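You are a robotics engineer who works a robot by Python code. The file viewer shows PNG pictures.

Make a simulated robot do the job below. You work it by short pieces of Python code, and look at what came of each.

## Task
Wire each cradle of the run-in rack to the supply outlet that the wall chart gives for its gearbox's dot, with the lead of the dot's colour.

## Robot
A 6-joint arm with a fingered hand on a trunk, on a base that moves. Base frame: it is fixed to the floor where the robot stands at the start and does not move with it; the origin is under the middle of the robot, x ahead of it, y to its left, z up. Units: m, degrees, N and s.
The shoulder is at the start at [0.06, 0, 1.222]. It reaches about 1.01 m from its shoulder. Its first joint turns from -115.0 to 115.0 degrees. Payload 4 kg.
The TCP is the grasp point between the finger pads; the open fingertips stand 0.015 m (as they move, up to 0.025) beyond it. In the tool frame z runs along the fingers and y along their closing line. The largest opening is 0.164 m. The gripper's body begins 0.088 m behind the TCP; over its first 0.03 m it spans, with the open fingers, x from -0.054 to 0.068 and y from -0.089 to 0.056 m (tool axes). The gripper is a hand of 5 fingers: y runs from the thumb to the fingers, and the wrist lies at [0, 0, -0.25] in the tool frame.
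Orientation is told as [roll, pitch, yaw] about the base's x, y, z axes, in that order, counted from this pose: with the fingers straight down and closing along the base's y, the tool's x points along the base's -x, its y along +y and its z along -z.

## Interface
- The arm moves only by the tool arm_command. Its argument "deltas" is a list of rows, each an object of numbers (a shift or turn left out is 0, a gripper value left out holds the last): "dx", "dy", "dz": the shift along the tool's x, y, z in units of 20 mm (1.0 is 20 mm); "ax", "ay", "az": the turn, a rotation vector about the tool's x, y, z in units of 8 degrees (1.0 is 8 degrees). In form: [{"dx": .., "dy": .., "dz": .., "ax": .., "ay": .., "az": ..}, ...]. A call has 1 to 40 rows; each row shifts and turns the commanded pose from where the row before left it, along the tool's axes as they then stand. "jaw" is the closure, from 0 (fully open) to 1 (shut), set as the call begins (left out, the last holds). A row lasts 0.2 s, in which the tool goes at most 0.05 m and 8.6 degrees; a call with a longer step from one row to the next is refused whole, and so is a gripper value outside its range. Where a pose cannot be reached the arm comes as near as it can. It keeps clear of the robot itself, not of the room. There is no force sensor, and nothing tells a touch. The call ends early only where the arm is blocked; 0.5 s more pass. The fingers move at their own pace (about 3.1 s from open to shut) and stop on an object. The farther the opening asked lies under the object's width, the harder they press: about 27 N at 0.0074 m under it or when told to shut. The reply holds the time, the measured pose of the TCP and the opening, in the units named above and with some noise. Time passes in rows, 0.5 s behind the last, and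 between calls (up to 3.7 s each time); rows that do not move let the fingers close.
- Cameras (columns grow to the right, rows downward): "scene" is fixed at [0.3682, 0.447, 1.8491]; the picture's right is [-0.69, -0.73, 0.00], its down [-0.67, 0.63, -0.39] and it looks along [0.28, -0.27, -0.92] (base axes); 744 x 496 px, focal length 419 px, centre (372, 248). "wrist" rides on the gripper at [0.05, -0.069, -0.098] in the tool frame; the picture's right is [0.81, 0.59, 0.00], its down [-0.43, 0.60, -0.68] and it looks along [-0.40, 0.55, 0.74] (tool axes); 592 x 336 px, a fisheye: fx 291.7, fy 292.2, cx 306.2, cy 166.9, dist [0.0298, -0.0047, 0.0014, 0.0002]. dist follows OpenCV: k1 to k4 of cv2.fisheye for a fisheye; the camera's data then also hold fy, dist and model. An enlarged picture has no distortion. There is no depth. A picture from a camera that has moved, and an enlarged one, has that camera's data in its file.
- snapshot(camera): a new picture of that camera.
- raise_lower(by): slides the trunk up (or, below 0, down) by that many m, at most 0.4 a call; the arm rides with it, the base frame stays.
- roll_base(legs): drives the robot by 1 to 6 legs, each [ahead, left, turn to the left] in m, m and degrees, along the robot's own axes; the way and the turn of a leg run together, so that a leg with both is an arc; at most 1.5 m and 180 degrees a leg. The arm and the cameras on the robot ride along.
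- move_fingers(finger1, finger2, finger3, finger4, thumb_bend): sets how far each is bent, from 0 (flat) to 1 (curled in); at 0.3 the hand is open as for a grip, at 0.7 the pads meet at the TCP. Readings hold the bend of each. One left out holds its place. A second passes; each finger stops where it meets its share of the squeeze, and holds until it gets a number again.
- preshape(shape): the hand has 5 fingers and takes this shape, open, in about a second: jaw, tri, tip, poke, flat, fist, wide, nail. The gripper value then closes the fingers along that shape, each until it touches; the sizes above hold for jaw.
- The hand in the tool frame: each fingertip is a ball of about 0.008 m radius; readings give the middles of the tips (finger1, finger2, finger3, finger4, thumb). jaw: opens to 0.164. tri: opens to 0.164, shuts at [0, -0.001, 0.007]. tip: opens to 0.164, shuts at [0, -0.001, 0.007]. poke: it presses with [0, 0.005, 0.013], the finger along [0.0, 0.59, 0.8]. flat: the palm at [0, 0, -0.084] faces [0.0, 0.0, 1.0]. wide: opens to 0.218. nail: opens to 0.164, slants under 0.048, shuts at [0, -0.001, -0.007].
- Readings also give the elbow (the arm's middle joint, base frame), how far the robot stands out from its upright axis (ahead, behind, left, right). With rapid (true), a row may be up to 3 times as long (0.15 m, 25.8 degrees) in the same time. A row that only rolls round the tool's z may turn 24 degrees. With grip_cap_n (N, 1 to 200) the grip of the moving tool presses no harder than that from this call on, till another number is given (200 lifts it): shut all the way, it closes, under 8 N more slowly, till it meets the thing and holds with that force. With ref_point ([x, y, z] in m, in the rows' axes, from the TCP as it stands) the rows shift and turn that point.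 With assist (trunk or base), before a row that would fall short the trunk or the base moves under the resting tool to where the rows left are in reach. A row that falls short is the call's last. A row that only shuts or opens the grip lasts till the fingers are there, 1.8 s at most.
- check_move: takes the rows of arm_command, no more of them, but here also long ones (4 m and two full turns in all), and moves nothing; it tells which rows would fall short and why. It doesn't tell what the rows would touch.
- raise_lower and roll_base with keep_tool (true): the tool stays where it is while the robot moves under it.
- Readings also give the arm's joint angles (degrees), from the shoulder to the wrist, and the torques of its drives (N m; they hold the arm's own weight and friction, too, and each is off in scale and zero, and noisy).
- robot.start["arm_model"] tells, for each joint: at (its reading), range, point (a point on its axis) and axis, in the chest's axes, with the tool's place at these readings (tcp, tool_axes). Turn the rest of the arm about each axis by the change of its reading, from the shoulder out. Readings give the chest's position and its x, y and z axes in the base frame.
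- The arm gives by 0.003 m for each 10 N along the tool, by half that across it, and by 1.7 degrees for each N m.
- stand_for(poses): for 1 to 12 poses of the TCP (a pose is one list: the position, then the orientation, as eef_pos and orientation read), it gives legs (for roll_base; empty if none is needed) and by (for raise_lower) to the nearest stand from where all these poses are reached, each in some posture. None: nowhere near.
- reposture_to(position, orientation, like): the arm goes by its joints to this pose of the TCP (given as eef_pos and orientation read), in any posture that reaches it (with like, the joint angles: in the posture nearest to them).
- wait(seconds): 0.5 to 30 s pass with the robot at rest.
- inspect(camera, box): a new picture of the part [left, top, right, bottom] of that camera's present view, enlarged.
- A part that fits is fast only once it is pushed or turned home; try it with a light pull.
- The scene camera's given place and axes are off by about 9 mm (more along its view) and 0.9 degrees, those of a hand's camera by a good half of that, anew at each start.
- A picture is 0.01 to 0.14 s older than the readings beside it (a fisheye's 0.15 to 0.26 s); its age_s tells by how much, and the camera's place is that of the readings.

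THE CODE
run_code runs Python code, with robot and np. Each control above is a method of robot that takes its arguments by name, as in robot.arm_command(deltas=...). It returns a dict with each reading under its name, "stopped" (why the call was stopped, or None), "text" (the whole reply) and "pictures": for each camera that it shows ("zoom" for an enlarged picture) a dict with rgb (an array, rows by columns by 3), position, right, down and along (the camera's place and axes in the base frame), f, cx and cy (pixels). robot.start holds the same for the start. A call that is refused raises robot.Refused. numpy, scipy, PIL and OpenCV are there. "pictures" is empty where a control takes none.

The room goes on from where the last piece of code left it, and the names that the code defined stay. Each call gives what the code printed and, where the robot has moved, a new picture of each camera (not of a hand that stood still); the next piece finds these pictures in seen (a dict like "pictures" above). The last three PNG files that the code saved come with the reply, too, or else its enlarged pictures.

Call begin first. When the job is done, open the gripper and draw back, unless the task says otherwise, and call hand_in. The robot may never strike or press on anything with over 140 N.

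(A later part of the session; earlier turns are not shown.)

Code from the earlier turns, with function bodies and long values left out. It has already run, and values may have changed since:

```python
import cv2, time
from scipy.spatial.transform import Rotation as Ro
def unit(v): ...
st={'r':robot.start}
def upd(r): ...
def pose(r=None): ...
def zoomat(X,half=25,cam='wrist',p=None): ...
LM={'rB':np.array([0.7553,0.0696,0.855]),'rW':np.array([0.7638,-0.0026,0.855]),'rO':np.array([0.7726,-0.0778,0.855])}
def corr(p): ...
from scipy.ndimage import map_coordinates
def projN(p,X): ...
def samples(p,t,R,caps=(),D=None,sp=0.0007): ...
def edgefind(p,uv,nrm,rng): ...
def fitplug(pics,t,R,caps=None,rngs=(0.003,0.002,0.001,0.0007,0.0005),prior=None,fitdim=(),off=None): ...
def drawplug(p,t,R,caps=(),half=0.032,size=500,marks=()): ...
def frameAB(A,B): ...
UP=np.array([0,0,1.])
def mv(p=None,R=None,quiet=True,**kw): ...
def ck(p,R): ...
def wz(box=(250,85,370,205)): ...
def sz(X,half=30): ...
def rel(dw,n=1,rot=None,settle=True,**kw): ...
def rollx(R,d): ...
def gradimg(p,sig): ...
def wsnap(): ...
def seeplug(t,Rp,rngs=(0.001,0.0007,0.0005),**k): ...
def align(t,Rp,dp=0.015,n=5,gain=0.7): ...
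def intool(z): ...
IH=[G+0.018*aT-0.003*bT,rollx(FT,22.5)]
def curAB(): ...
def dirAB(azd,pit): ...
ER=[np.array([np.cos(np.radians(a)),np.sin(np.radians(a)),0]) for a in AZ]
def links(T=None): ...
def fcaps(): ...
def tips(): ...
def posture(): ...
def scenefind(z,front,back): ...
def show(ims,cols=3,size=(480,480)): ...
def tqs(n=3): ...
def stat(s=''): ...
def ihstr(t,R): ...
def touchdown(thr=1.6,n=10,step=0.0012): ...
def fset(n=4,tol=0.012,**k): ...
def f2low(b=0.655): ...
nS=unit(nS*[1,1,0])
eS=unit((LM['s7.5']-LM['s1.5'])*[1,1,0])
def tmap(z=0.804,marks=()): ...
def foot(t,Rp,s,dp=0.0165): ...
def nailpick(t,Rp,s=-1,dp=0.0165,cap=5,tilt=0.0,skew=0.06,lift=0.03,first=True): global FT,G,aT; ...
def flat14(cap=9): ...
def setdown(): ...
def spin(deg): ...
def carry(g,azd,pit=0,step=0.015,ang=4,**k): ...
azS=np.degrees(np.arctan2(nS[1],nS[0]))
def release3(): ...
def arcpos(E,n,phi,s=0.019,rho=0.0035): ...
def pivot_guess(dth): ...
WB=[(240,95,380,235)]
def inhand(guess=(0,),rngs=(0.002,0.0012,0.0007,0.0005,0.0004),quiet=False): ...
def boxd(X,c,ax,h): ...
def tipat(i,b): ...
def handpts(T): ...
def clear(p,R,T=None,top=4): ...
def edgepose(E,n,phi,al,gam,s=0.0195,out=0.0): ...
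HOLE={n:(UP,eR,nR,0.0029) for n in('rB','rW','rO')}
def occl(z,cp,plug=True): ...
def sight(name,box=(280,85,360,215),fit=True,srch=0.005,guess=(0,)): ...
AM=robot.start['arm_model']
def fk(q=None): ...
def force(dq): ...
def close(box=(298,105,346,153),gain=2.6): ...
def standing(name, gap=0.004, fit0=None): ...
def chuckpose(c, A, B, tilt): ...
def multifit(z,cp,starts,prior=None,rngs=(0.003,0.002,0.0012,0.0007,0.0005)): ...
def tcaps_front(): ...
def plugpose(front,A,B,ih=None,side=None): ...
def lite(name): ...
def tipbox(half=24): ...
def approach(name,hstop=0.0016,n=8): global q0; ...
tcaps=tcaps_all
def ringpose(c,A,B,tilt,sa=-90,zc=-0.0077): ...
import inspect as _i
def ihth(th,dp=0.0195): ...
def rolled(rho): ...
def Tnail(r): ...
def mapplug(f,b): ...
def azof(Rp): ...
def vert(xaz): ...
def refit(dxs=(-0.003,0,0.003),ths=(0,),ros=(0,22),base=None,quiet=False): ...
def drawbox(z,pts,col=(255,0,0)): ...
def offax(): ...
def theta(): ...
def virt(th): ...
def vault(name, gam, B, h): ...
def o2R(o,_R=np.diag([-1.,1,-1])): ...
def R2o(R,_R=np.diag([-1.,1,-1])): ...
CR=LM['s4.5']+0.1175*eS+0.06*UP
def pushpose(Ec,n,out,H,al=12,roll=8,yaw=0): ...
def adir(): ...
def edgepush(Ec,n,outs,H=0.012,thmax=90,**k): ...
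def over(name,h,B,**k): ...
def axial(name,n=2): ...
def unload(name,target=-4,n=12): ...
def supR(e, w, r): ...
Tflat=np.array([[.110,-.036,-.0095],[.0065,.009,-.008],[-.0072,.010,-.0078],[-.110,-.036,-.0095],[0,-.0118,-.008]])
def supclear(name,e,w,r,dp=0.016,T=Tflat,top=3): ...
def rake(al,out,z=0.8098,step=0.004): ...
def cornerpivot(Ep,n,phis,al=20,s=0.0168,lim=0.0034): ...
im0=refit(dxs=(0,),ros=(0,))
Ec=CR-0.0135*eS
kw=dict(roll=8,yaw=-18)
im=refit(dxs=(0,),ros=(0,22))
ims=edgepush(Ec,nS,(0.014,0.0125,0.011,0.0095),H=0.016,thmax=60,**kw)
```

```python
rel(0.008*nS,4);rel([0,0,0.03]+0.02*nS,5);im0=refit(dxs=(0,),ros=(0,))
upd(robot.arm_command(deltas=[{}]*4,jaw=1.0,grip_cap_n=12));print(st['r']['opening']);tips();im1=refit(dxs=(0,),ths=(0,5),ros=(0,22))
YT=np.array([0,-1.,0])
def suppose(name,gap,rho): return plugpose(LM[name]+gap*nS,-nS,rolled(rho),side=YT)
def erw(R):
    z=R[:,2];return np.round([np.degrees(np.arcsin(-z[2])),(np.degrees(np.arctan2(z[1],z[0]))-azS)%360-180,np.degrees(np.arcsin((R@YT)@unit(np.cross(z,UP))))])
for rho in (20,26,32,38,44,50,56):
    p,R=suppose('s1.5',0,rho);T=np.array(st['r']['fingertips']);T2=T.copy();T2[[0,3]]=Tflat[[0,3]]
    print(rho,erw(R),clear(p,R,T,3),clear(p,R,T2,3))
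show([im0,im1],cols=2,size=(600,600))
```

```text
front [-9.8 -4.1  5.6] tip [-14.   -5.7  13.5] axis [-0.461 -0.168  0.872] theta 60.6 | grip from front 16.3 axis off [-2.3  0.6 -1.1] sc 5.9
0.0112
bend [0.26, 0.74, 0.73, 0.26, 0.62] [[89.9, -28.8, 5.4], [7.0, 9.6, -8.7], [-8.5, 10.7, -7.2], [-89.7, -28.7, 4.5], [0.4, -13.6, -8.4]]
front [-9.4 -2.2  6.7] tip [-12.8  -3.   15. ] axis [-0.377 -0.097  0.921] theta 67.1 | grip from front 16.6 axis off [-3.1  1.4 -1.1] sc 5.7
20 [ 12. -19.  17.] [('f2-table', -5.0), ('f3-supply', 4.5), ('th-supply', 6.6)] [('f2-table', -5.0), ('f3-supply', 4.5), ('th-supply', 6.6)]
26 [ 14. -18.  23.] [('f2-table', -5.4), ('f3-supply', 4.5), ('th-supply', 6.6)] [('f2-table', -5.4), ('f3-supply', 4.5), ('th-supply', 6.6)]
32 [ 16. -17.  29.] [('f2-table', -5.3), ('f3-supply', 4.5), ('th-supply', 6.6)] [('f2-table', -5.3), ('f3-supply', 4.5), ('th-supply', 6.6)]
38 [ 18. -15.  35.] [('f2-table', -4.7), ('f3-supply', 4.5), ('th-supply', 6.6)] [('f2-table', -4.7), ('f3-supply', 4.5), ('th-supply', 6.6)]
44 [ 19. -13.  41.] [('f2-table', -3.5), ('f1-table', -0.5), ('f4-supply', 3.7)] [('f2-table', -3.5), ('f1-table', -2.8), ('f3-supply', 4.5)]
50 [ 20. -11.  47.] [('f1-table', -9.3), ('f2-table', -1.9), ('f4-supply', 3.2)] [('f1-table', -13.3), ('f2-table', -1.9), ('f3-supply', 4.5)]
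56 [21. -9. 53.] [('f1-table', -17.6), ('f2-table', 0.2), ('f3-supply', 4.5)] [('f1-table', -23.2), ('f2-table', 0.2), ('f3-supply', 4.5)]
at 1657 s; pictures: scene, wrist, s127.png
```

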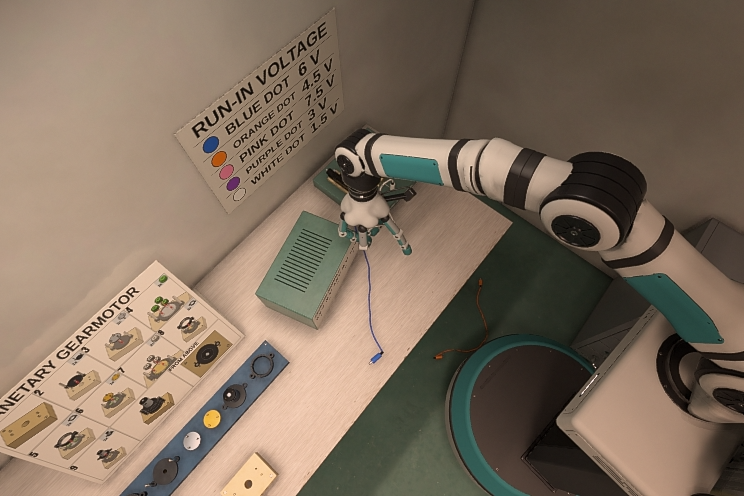

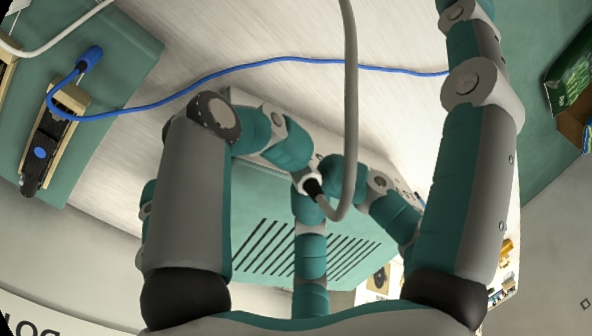

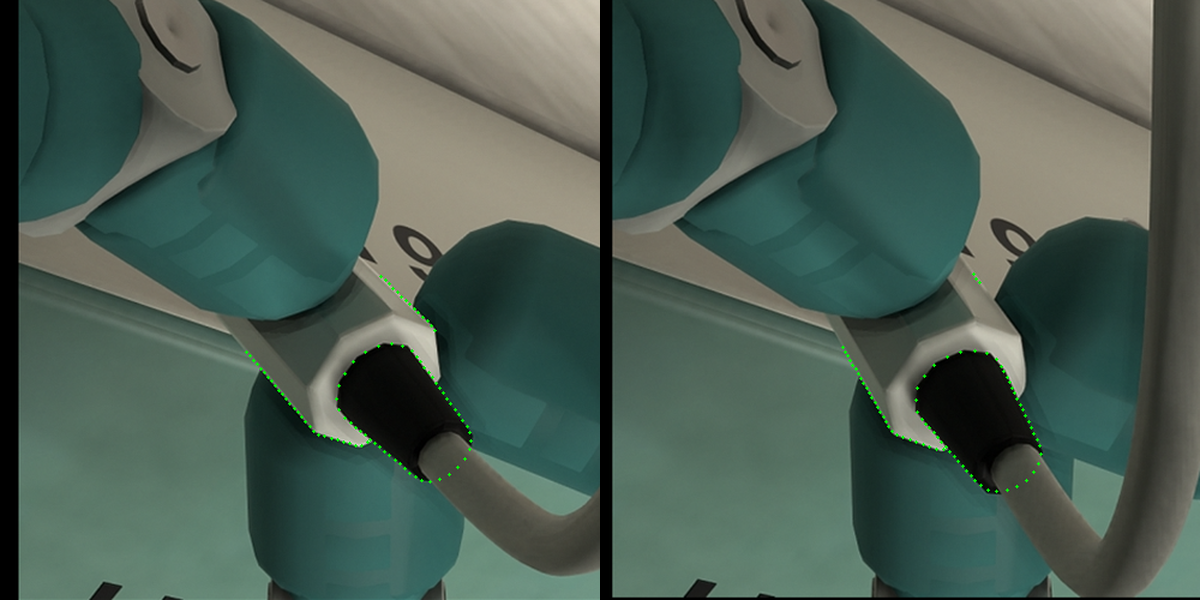

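```python
def fkR(q):
    R=np.eye(3);t=np.zeros(3);ax=[];pt=[]
    for i in range(7):
        a=np.array(AM['axis'][i]);p=np.array(AM['point'][i]);ax.append(R@a);pt.append(R@p+t)
        if np.linalg.norm(a)>0:
            Ri=Ro.from_rotvec(unit(a)*np.radians(q[i]-AM['at'][i])).as_matrix();t=t+R@(p-Ri@p);R=R@Ri
    return R@np.array(AM['tcp'])+t,R,np.array(ax),np.array(pt)
def track(path,q=None,n=30,show_=True,lift=0):
    q=np.array(st['r']['joint angles'],float) if q is None else q.copy();pa,Ra=pose();qn=np.array(st['r']['joint angles'],float)
    t_,R_,_,_=fkR(qn);off=pa-t_+[0,0,lift];Rt=R_.T@Ra;idx=[0,1,3,4,5,6]
    for pb,Rb in path:
        rv=Ro.from_matrix(Ra.T@Rb).as_rotvec();lo=q.copy();hi=q.copy()
        for s in np.linspace(0,1,n+1)[1:]:
            pt_,Rr=pa+s*(pb-pa),Ra@Ro.from_rotvec(s*rv).as_matrix()
            for k in range(8):
                t_,R_,ax,pt=fkR(q);e=np.r_[pt_-off-t_,Ro.from_matrix(Rr@(R_@Rt).T).as_rotvec()]
                J=np.r_[np.cross(ax,t_-pt).T,ax.T][:,idx];q[idx]+=np.degrees(np.linalg.solve(J.T@J+1e-5*np.eye(6),J.T@e))
            lo=np.minimum(lo,q);hi=np.maximum(hi,q)
        if show_: print(np.round(q[idx]),' wrist range',np.round(lo[4:]),np.round(hi[4:]),'err %.1f'%(1000*np.linalg.norm(e[:3])))
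        pa,Ra=pb,Rb
    return q
def attip(name,h,R): return LM[name]+h*nS-R@(IH[0]+0.009*IH[1][:,0]),R
Rs=supR(26,-14,37);print('plug dir in world',np.round(np.array([eS,UP,-nS])@Rs@IH[1][:,0],3),'wanted in tool',np.round(Rs.T@-nS,2))
pp,RR=pose();P1=(np.array([0.62,0.2,0.97]),RR);P2=(attip('s3',0.06,Rs)[0]+[0,0,0.08],Rs);P3=attip('s1.5',0.03,Rs);P4=attip('s1.5',-0.009,Rs)
q=track([P1,P2,P3,P4]);print(clear(*P4,top=5))
```

```text
plug dir in world [-0.003 -0.13   0.991] wanted in tool [-0.45 -0.19  0.87]
[-15.  48.  79.  11.  63. -85.]  wrist range [ 10.  63. -86.] [ 11.  70. -85.] err 0.0
[ -41.   47.  122. -145.   55.   30.]  wrist range [-145.   18.  -85.] [11. 63. 30.] err 0.0
[ -45.   62.  108. -140.   56.   30.]  wrist range [-145.   55.   30.] [-140.   56.   30.] err 0.0
[ -43.   64.  101. -140.   52.   26.]  wrist range [-140.   52.   26.] [-140.   56.   30.] err 0.0
[('f4-supply', 3.0), ('th-supply', 4.3), ('f3-supply', 5.0), ('f2-table', 5.8), ('f1-table', 8.4)]
at 1657 s; pictures: none, as the robot has not moved
```

```python
def pathclear(path,n=12):
    pa,Ra=pose();out=[]
    for pb,Rb in path:
        rv=Ro.from_matrix(Ra.T@Rb).as_rotvec()
        out.append(min((clear(pa+s*(pb-pa),Ra@Ro.from_rotvec(s*rv).as_matrix(),top=1)[0] for s in np.linspace(0,1,n)),key=lambda x:x[1]));pa,Ra=pb,Rb
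    return out
pc=pathclear([P1,P2,P3]);print(pc)
if min(c[1] for c in pc)>3:
    mv(*P1,step=0.015,ang=3);mv(*P2,step=0.012,ang=2.5);upd(robot.wait(seconds=0.5));print(st['r']['joint angles']);ims=[refit(dxs=(0,),ros=(0,)),wsnap()['rgb']]
    mv(*attip('s1.5',0.03,Rs),step=0.008);upd(robot.wait(seconds=0.5));print(st['r']['joint angles']);ims.append(refit(dxs=(0,),ros=(0,)));show(ims,size=(590,590))
```

```text
[('f4-supply', 16.2), ('f4-supply', 23.2), ('f4-supply', 3.0)]
at 1657 s; pictures: none, as the robot has not moved
```

```python
mv(*P1,step=0.015,ang=3);mv(*P2,step=0.012,ang=2.5);upd(robot.wait(seconds=0.5));print(st['r']['joint angles']);ims=[refit(dxs=(0,),ros=(0,)),wsnap()['rgb']]
p3,_=attip('s1.5',0.035,Rs);mv(p3+[0,0,0.03],Rs,step=0.008);mv(p3,Rs,step=0.005);upd(robot.wait(seconds=0.5));print(st['r']['joint angles'],clear(*pose()));ims.append(refit(dxs=(0,),ros=(0,)))
ims.append(sz(LM['s1.5']+0.03*nS,42)['rgb']);show(ims,cols=2,size=(700,700))
```

```text
[-40.8, 47.6, 0.0, 122.0, -144.9, 55.4, 30.8]
front [-8.6 -2.6  6.8] tip [-11.8  -3.6  15.2] axis [-0.355 -0.111  0.928] theta 68.2 | grip from front 16.4 axis off [-2.8  1.2 -0.9] sc 4.9
[-45.3, 62.2, 0.0, 107.8, -140.2, 56.1, 30.2] [('f4-supply', 2.2), ('f2-table', 4.4), ('f1-table', 7.3), ('f3-table', 33.1)]
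front [-8.7 -2.3  7. ] tip [-11.8  -3.2  15.4] axis [-0.347 -0.105  0.932] theta 68.7 | grip from front 16.6 axis off [-2.9  1.5 -0.9] sc 4.9
at 1672 s; pictures: scene, wrist, s128.png
```

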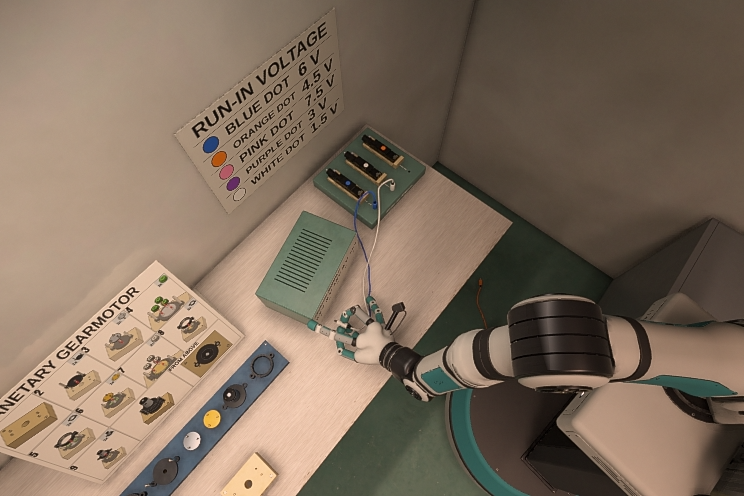

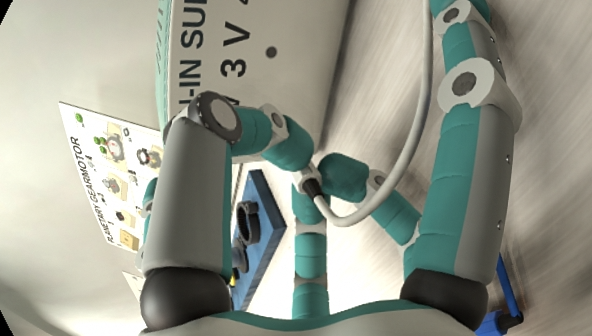

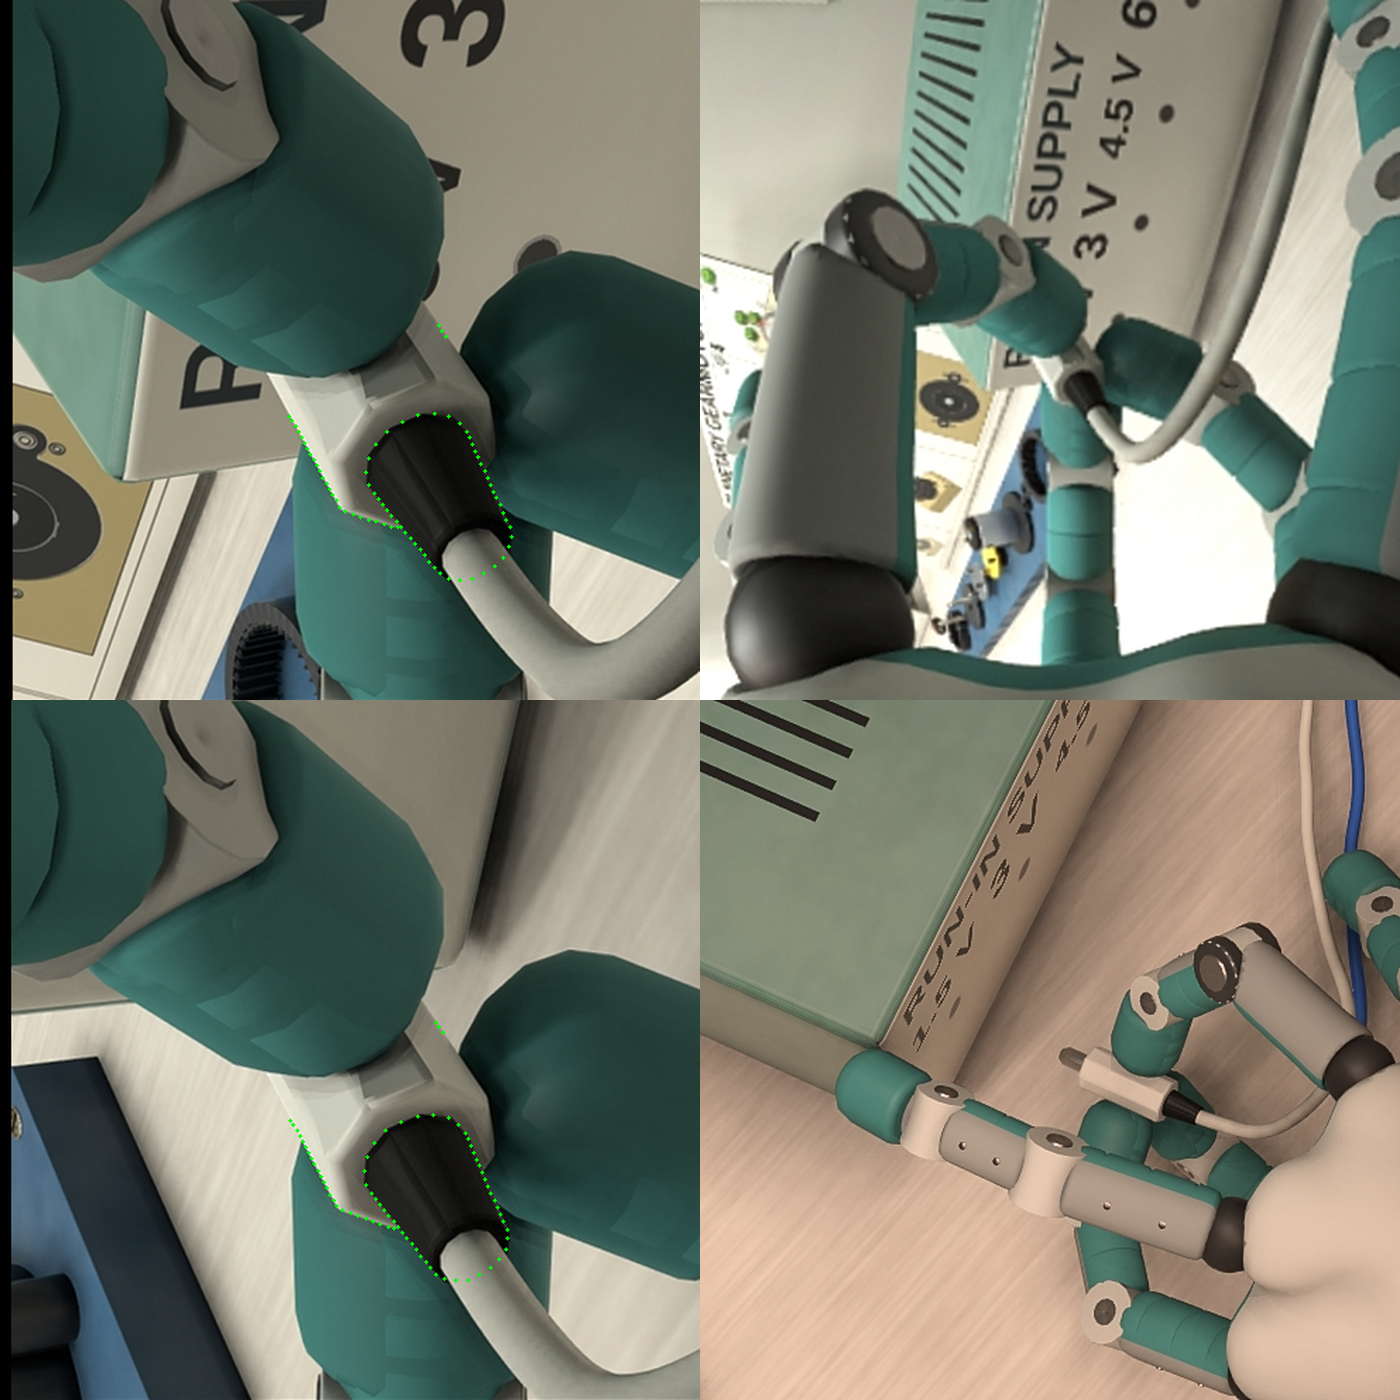

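```python
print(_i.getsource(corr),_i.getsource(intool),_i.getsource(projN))
def rep(z,p,R):
    # a tool-frame picture placed in the world
    o=dict(z);o['position']=p+R@np.array(z['position'])
    for k in ('right','down','along'): o[k]=R@np.array(z[k])
    return o
def holeat(z,name,srch=0.004,c0=None,rad=None):
    n,e1,e2,r_=HOLE[name];rad=rad or r_;c=LM[name] if c0 is None else c0
    g=np.log(cv2.GaussianBlur(cv2.cvtColor(z['rgb'],cv2.COLOR_RGB2GRAY).astype(np.float32),(0,0),1.0)+8)
    an=np.arange(40)*2*np.pi/40;cir=np.cos(an)[:,None]*e1+np.sin(an)[:,None]*e2
    f=lambda u:map_coordinates(g,[u[:,1],u[:,0]],order=1,mode='nearest')
    vd=unit(c-z['position']);b1=unit(np.cross(vd,UP+0.01*e1));b2=np.cross(vd,b1)
    def score(c):
        u=projN(z,c+cir*rad);uc=projN(z,c[None]);return np.clip(f(uc+(u-uc)*1.3)-f(uc+(u-uc)*0.75),-0.7,0.7).mean()
    for rg,stp in((srch,0.0003),(0.0004,0.00008)):
        gr=[c+i*b1+j*b2 for i in np.arange(-rg,rg+1e-9,stp) for j in np.arange(-rg,rg+1e-9,stp)];sc=np.array([score(x) for x in gr])
        w=np.exp((sc-sc.max())/0.004);c=(np.array(gr)*w[:,None]).sum(0)/w.sum()
    im=z['rgb'].copy()
    for u in projN(z,c+cir*rad): cv2.circle(im,tuple(int(round(x)) for x in u),1,(255,0,0),-1)
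    return c,sc.max(),im
def meanpose(n=3):
    ps=[];Rs_=[]
    for i in range(n):
        p,R=pose(upd(robot.wait(seconds=0.5)));ps.append(p);Rs_.append(R)
    return np.mean(ps,0),Ro.from_matrix(Rs_).mean().as_matrix()
def sight2(name,nb,ref=None):
    p,R=meanpose();zs_=corr(sz(LM[ref or name]+0.016*nS,22));c,s1,ims_=holeat(zs_,ref or name);dS=c-LM[ref or name];zs_=dict(zs_);zs_['position']=np.array(zs_['position'])-dS
    w=wsnap();zh=zoomat(LM[nb],22,p=w);dW=np.zeros(3);imh=None;s2=0
    if zh is not None:
        zh=rep(intool(zh),p,R);c,s2,imh=holeat(zh,nb);dW=c-LM[nb] if s2>0.3 else dW
    p=p-dW;zw=rep(intool(wz(WB[0])),p,R);cp=[(p+R@a,p+R@b,r) for a,b,r in tcaps()]
    t_,R_=fitplug([zw,zs_],p+R@IH[0],R@IH[1],[cp,cp],rngs=(0.002,0.0012,0.0007,0.0005,0.0004));IH[:]=[R.T@(t_-p),R.T@R_]
    a=R_[:,0];d=t_+0.009*a-LM[name];B3=np.array([eS,UP,nS])
    print('tip right %.1f up %.1f out %.1f'%tuple(1000*B3@d),'| lean right %.1f up %.1f'%tuple(np.degrees(B3[:2]@a)),'| scene dev',np.round(1000*B3@dS,1),'%.2f'%s1,'wrist dev',np.round(1000*B3@dW,1),'%.2f'%s2,'| ih',np.round(1000*IH[0],1),np.round(IH[1][:,0],2))
    im2=drawplug(zs_,t_,R_,cp,half=0.04,marks=[LM[name]])
    return B3@d,np.degrees(B3[:2]@a),[drawplug(zw,t_,R_,cp,half=0.026),im2,ims_]+([imh] if imh is not None else [])
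d,ln,ims=sight2('s1.5','s3');show(ims,cols=2,size=(700,700))
```

```text
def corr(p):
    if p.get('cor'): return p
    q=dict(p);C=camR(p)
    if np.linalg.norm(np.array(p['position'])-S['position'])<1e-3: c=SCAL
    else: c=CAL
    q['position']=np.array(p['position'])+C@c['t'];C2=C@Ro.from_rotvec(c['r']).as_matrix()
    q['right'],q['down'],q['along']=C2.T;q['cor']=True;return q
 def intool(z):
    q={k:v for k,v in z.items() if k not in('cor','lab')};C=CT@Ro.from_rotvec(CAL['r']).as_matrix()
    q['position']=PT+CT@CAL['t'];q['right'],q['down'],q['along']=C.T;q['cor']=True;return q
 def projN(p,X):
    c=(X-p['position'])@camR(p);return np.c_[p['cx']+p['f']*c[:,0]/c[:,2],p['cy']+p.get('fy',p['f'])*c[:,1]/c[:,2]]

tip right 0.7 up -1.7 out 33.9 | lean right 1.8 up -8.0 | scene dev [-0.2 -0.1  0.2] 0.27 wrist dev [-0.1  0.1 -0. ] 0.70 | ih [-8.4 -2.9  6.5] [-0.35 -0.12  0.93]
at 1674 s; pictures: scene, wrist, s129.png
```

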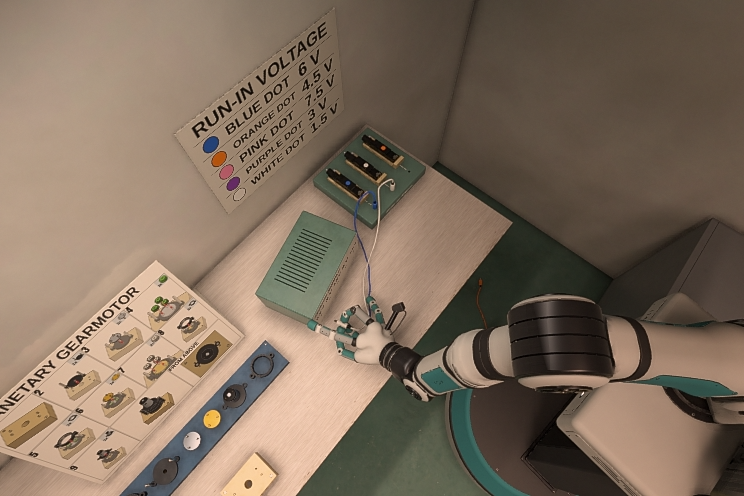

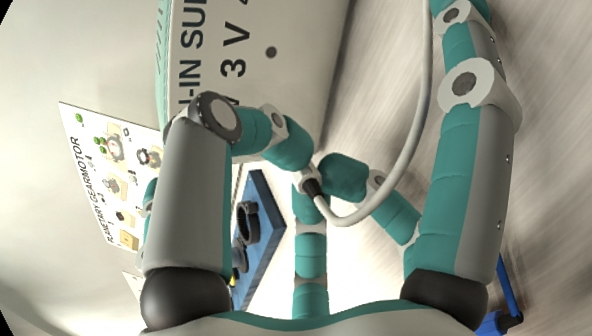

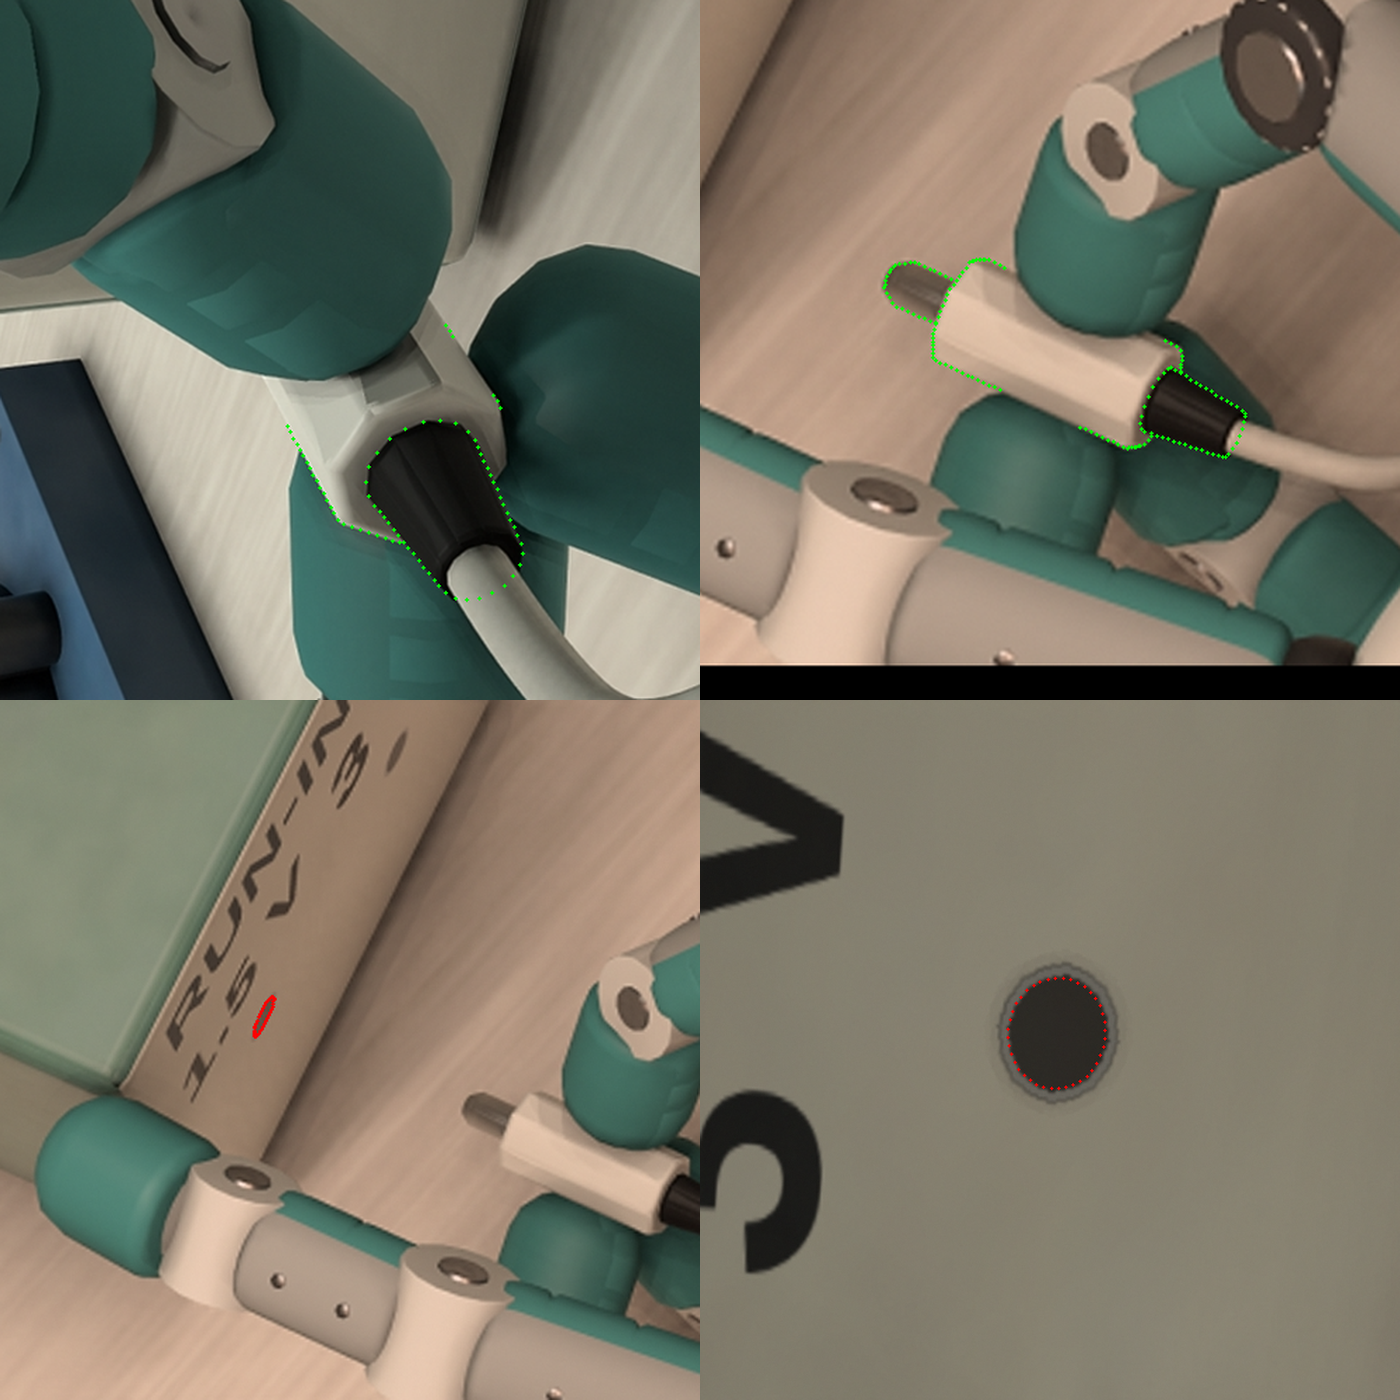

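```python
B3=np.array([eS,UP,nS])
rel(B3.T@np.array([-d[0],-d[1],0.014-d[2]]),5);d,ln,ims=sight2('s1.5','s3');print(clear(*pose()))
for h in (0.005,0.002,0.002):
    if h==0.002 and d[2]<0.0028 and np.hypot(*d[:2])<0.0006: break
    rel(B3.T@np.array([-0.8*d[0],-0.8*d[1],h-d[2]]),3);d,ln,ims=sight2('s1.5','s3')
print(clear(*pose()));p,R=pose();print(clear(p-0.011*nS-0.003*UP,R));show(ims[:3],cols=3,size=(590,590))
```

```text
tip right 0.2 up 0.4 out 15.7 | lean right 2.5 up -8.4 | scene dev [-1.1  1.  -5.4] 0.14 wrist dev [ 0.3  0.  -0.1] 0.70 | ih [-7.8 -3.3  6.1] [-0.33 -0.12  0.94]
[('f4-supply', 3.4), ('f2-table', 6.4), ('f1-table', 9.2), ('th-supply', 28.0)]
tip right -1.8 up -0.5 out 6.5 | lean right -1.2 up -11.3 | scene dev [-0.4 -0.8  3.4] 0.21 wrist dev [-0.  -0.5  0.3] 0.70 | ih [-8.  -1.3  5.7] [-0.35 -0.04  0.94]
tip right -0.1 up 0.2 out -0.7 | lean right 0.5 up -9.6 | scene dev [-0.2 -0.1  0.3] 0.32 wrist dev [ 0.5  0.3 -0.3] 0.69 | ih [-8.6 -1.6  7.2] [-0.34 -0.08  0.94]
[('f4-supply', 2.5), ('f2-table', 8.7), ('f1-table', 10.5), ('th-supply', 12.4)]
[('f4-supply', 1.4), ('th-supply', 1.4), ('f3-supply', 2.9), ('f2-table', 5.7)]
at 1684 s; pictures: scene, wrist, s130.png
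```

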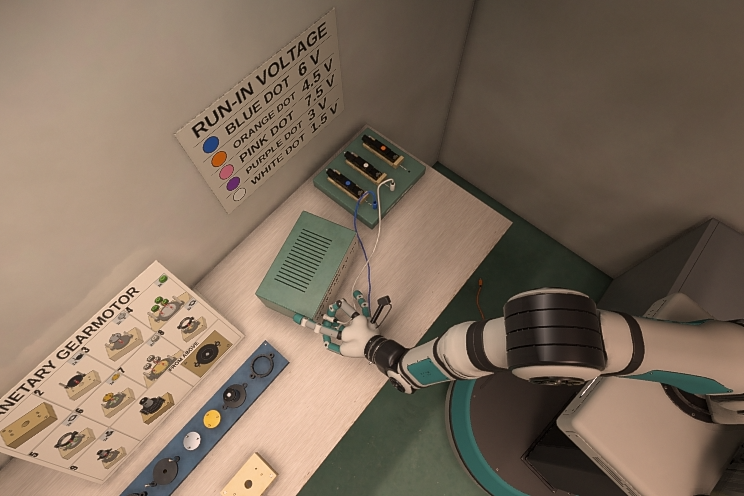

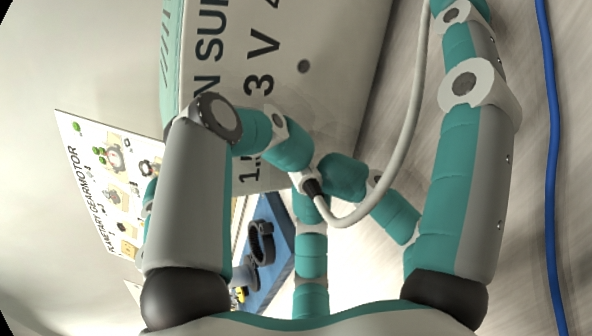

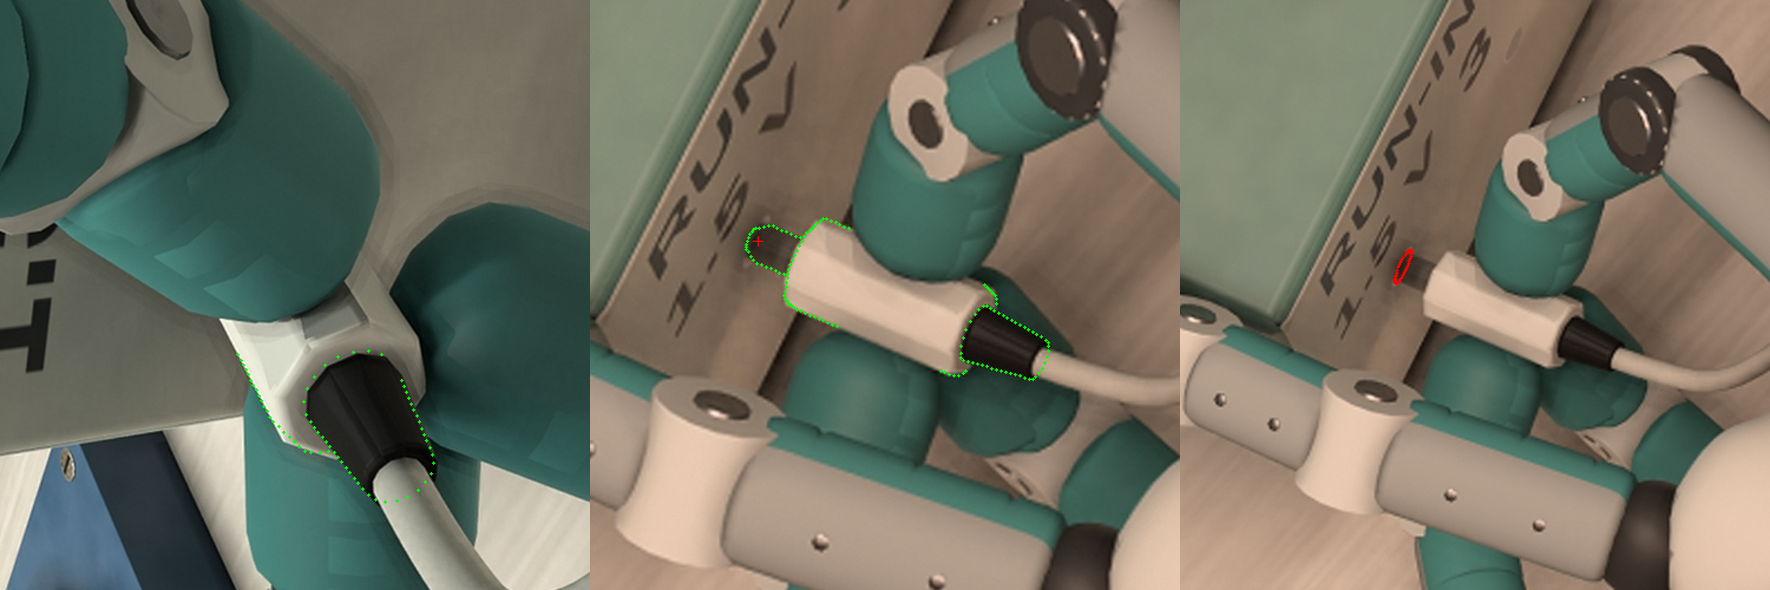

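```python
DS=[B3.T@np.array([-0.0002,-0.0001,0.0002])]
def sight2(name,nb,n=3,starts=None):
    p,R=meanpose(n);zs_=dict(corr(sz(LM[name]+0.018*nS,20)));zs_['position']=np.array(zs_['position'])-DS[0]
    dW=np.zeros(3);s2=0;zh=zoomat(LM[nb],22,p=wsnap()) if nb else None
    if zh is not None:
        zh=rep(intool(zh),p,R);c,s2,imh=holeat(zh,nb,srch=0.003);dW=c-LM[nb] if s2>0.55 else dW
    p=p-dW;zw=rep(intool(wz(WB[0])),p,R);cp=[(p+R@a,p+R@b,r) for a,b,r in tcaps()];best=None
    for t0_,R0_ in (starts or [IH]):
        t_,R_=fitplug([zw,zs_],p+R@t0_,R@R0_,[cp,cp],rngs=(0.0015,0.001,0.0007,0.0005,0.0004));sc=0
        for z in (zw,zs_):
            sm=samples(z,t_,R_,cp)
            if len(sm)>10: sc+=np.sqrt(edgefind(z,projN(z,t_+np.array([o[5] for o in sm])@R_.T),np.array([o[4] for o in sm]),2.5)[1]).mean()
        if best is None or sc>best[0]: best=(sc,t_,R_)
    sc,t_,R_=best;IH[:]=[R.T@(t_-p),R.T@R_];a=R_[:,0];d=t_+0.009*a-LM[name]
    print('tip right %.1f up %.1f out %.1f'%tuple(1000*B3@d),'| lean right %.1f up %.1f'%tuple(np.degrees(B3[:2]@a)),'| wrist dev',np.round(1000*B3@dW,1),'%.2f'%s2,'| ih',np.round(1000*IH[0],1),np.round(IH[1][:,0],2),'sc %.1f'%sc)
    return B3@d,np.degrees(B3[:2]@a),[drawplug(zw,t_,R_,cp,half=0.026),drawplug(zs_,t_,R_,cp,half=0.036,marks=[LM[name]])]
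a0=unit([-0.35,-0.12,0.93]);F0=frameAB(a0,YT)
d,ln,ims=sight2('s1.5','s3',starts=[(np.array([-0.0084,-0.0029,0.0065]),rollx(F0,r)) for r in (0,11,22,33)]);q0=tqs(4);show(ims,cols=2,size=(700,700))
```

```text
tip right -0.1 up 0.8 out -0.6 | lean right 0.5 up -8.8 | wrist dev [ 0.5  0.2 -0.2] 0.69 | ih [-8.8 -1.9  6.9] [-0.35 -0.09  0.93] sc 10.0
at 1687 s; pictures: scene, wrist, s131.png
```

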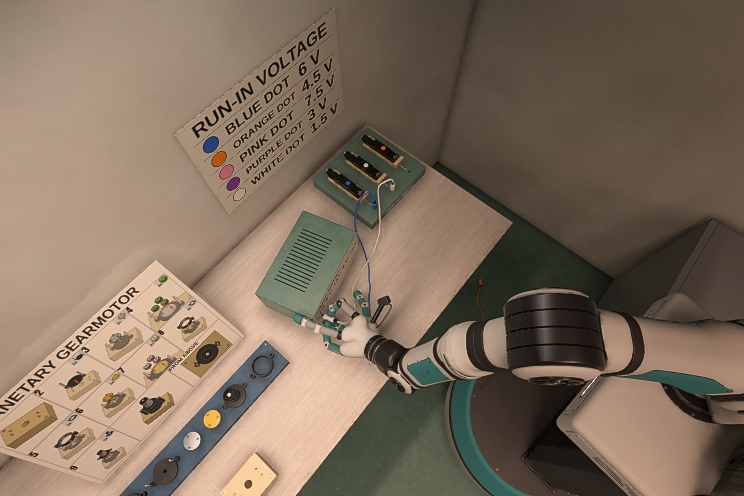

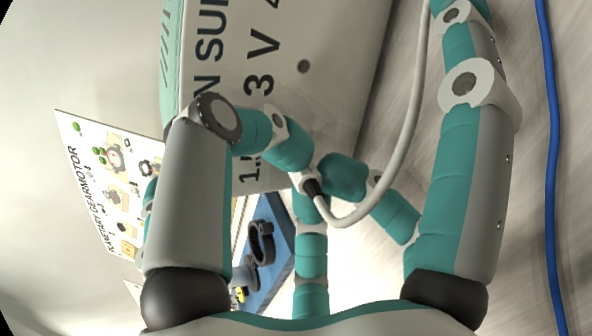

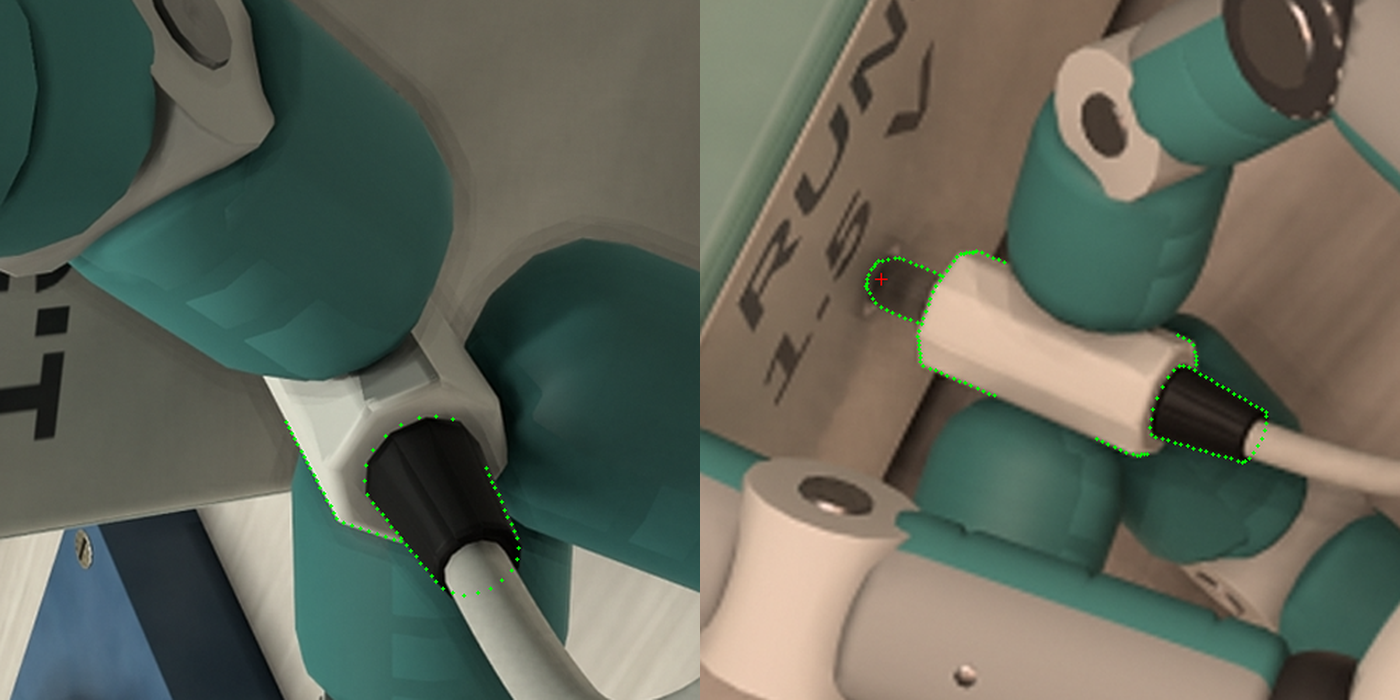

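```python
def step(name,nb,right=0,up=0,inn=0):
    rel(B3.T@np.array([right,up,-inn])/1000);d,ln,ims=sight2(name,nb,n=2);f=B3@force(tqs(2)-q0);print('     F right %.1f up %.1f out %.1f'%tuple(f),'opening',st['r']['opening'],clear(*pose(),top=3));return d,ln,f,ims
out=[]
for up,inn in ((-1.0,1.6),(-1.0,1.2),(-1.0,0.8)):
    d,ln,f,ims=step('s1.5','s3',0,up,inn);out+=ims
    if f[2]>5: break
show(out[1::2]+out[0::2],cols=len(out)//2,size=(500,500))
```

```text
tip right -0.2 up 1.0 out -1.4 | lean right 0.5 up -8.8 | wrist dev [-0.5 -0.8  0.6] 0.68 | ih [-9.2 -1.5  7.4] [-0.35 -0.09  0.93] sc 9.9
     F right 0.4 up 0.7 out 1.9 opening 0.0102 [('f4-supply', 2.9), ('f2-table', 8.3), ('f1-table', 10.2)]
tip right -0.1 up 0.4 out -2.3 | lean right 0.0 up -7.5 | wrist dev [ 1.1 -1.6  0.7] 0.68 | ih [-9.  -2.1  5.8] [-0.37 -0.1   0.92] sc 10.1
     F right 0.6 up 0.8 out 2.4 opening 0.0103 [('f4-supply', 0.5), ('f2-table', 5.6), ('f1-table', 7.4)]
tip right -0.1 up 0.3 out -2.4 | lean right -0.5 up -6.5 | wrist dev [ 1.  -1.6  0.7] 0.68 | ih [-9.2 -2.1  5.6] [-0.39 -0.11  0.91] sc 9.9
     F right 1.0 up 1.9 out 3.0 opening 0.0103 [('f4-supply', 0.2), ('f2-table', 5.1), ('f1-table', 7.1)]
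at 1696 s; pictures: scene, wrist, s132.png
```

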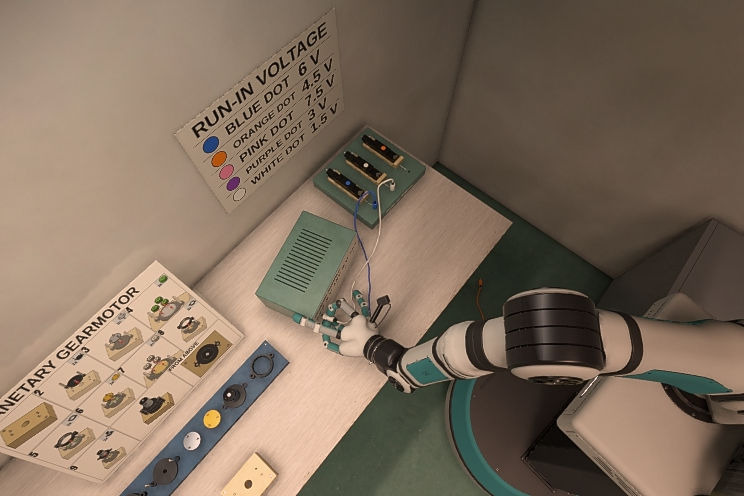

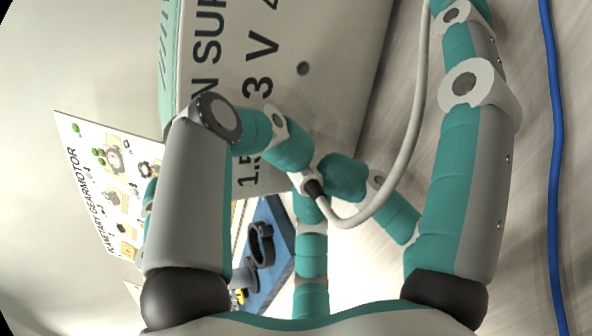

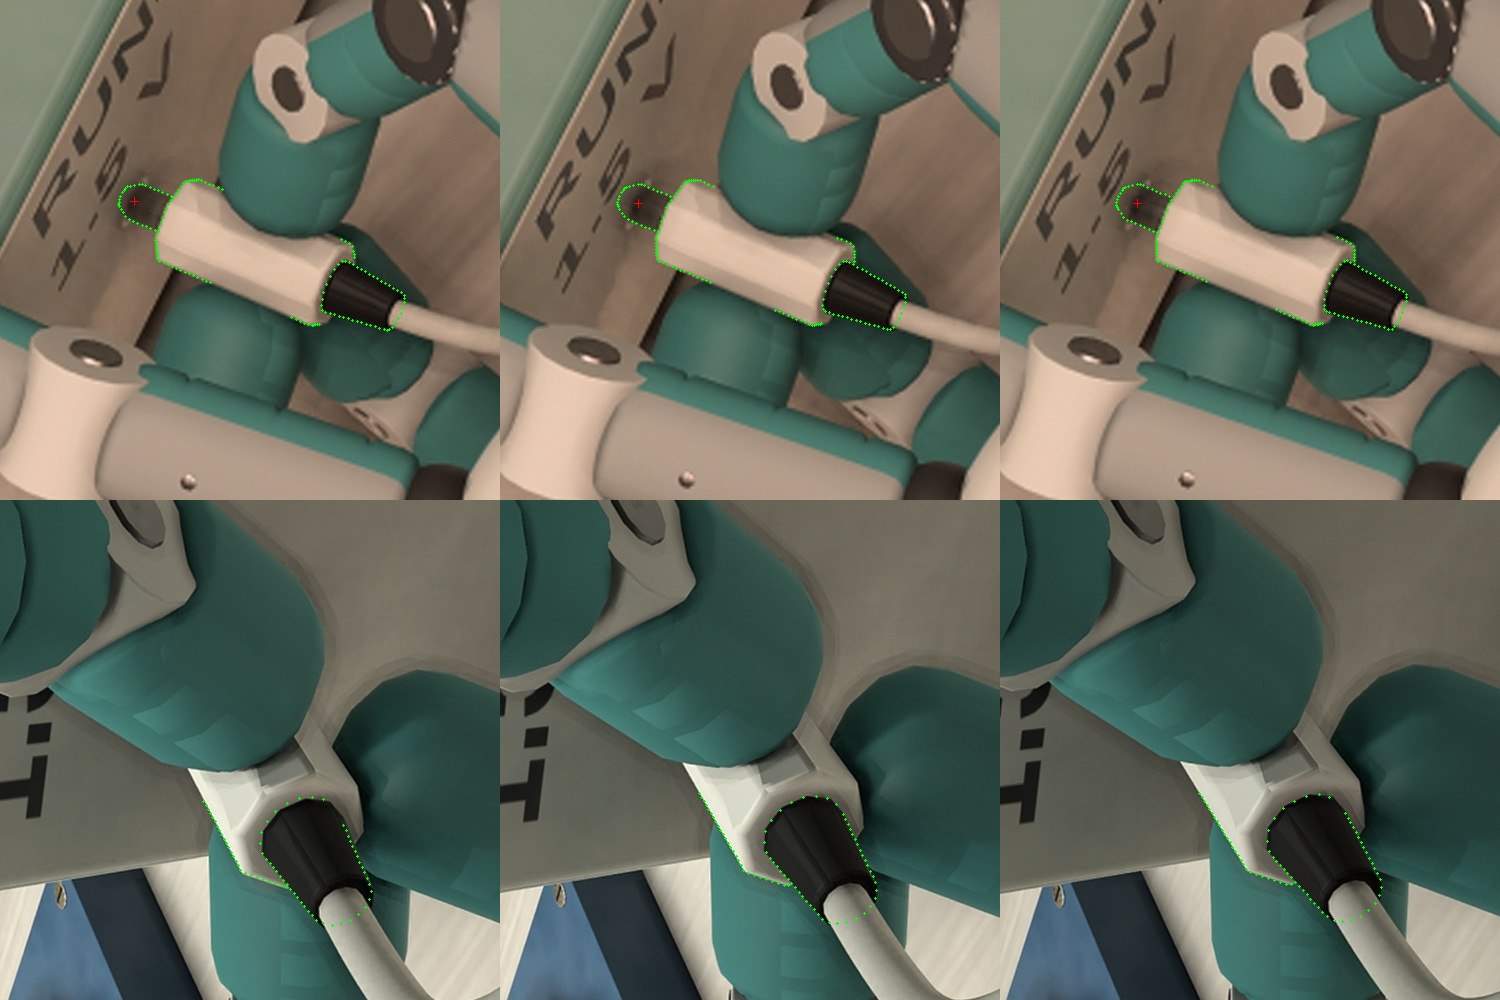

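```python
out=[]
for right,up,inn in ((0.3,-1.0,0.6),(0,-0.8,0.8)):
    d,ln,f,ims=step('s1.5','s3',right,up,inn);out+=ims
    if f[1]>5 or ln[1]>-3.5: break
upd(robot.arm_command(deltas=[{}]*3,jaw=1.0,grip_cap_n=22));tips()
d,ln,f,ims=step('s1.5','s3',0,0,1.5);out+=ims
show(out[1::2]+out[0::2],cols=len(out)//2,size=(500,500))
```

```text
tip right -0.8 up -0.4 out -3.5 | lean right -2.7 up -6.3 | wrist dev [-0.1  0.  -0. ] 0.67 | ih [-11.1  -1.2   5.6] [-0.42 -0.08  0.9 ] sc 5.0
     F right 3.8 up -0.4 out 0.6 opening 0.0098 [('f4-supply', -0.6), ('f2-table', 6.6), ('f1-table', 7.2)]
tip right -0.7 up -1.2 out -3.7 | lean right -2.1 up -6.8 | wrist dev [ 0.7 -0.1 -0.1] 0.68 | ih [-10.8  -2.    3.3] [-0.41 -0.08  0.91] sc 5.3
     F right 4.0 up 0.6 out 1.8 opening 0.0097 [('f4-supply', -1.1), ('f2-table', 4.3), ('f1-table', 5.5)]
bend [0.26, 0.77, 0.74, 0.26, 0.97] [[89.8, -29.0, 5.0], [4.4, 4.2, -11.1], [-6.0, 10.2, -7.9], [-90.5, -28.9, 5.4], [0.0, -7.3, -11.2]]
tip right -0.8 up 0.2 out -3.5 | lean right -1.2 up -2.2 | wrist dev [-0.4  0.6 -0.2] 0.70 | ih [-12.2  -3.    2.6] [-0.44 -0.15  0.88] sc 4.2
     F right 4.5 up -3.3 out 1.8 opening 0.0031 [('f4-supply', 0.8), ('f1-table', 4.3), ('f2-table', 4.8)]
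at 1706 s; pictures: scene, wrist, s133.png
```

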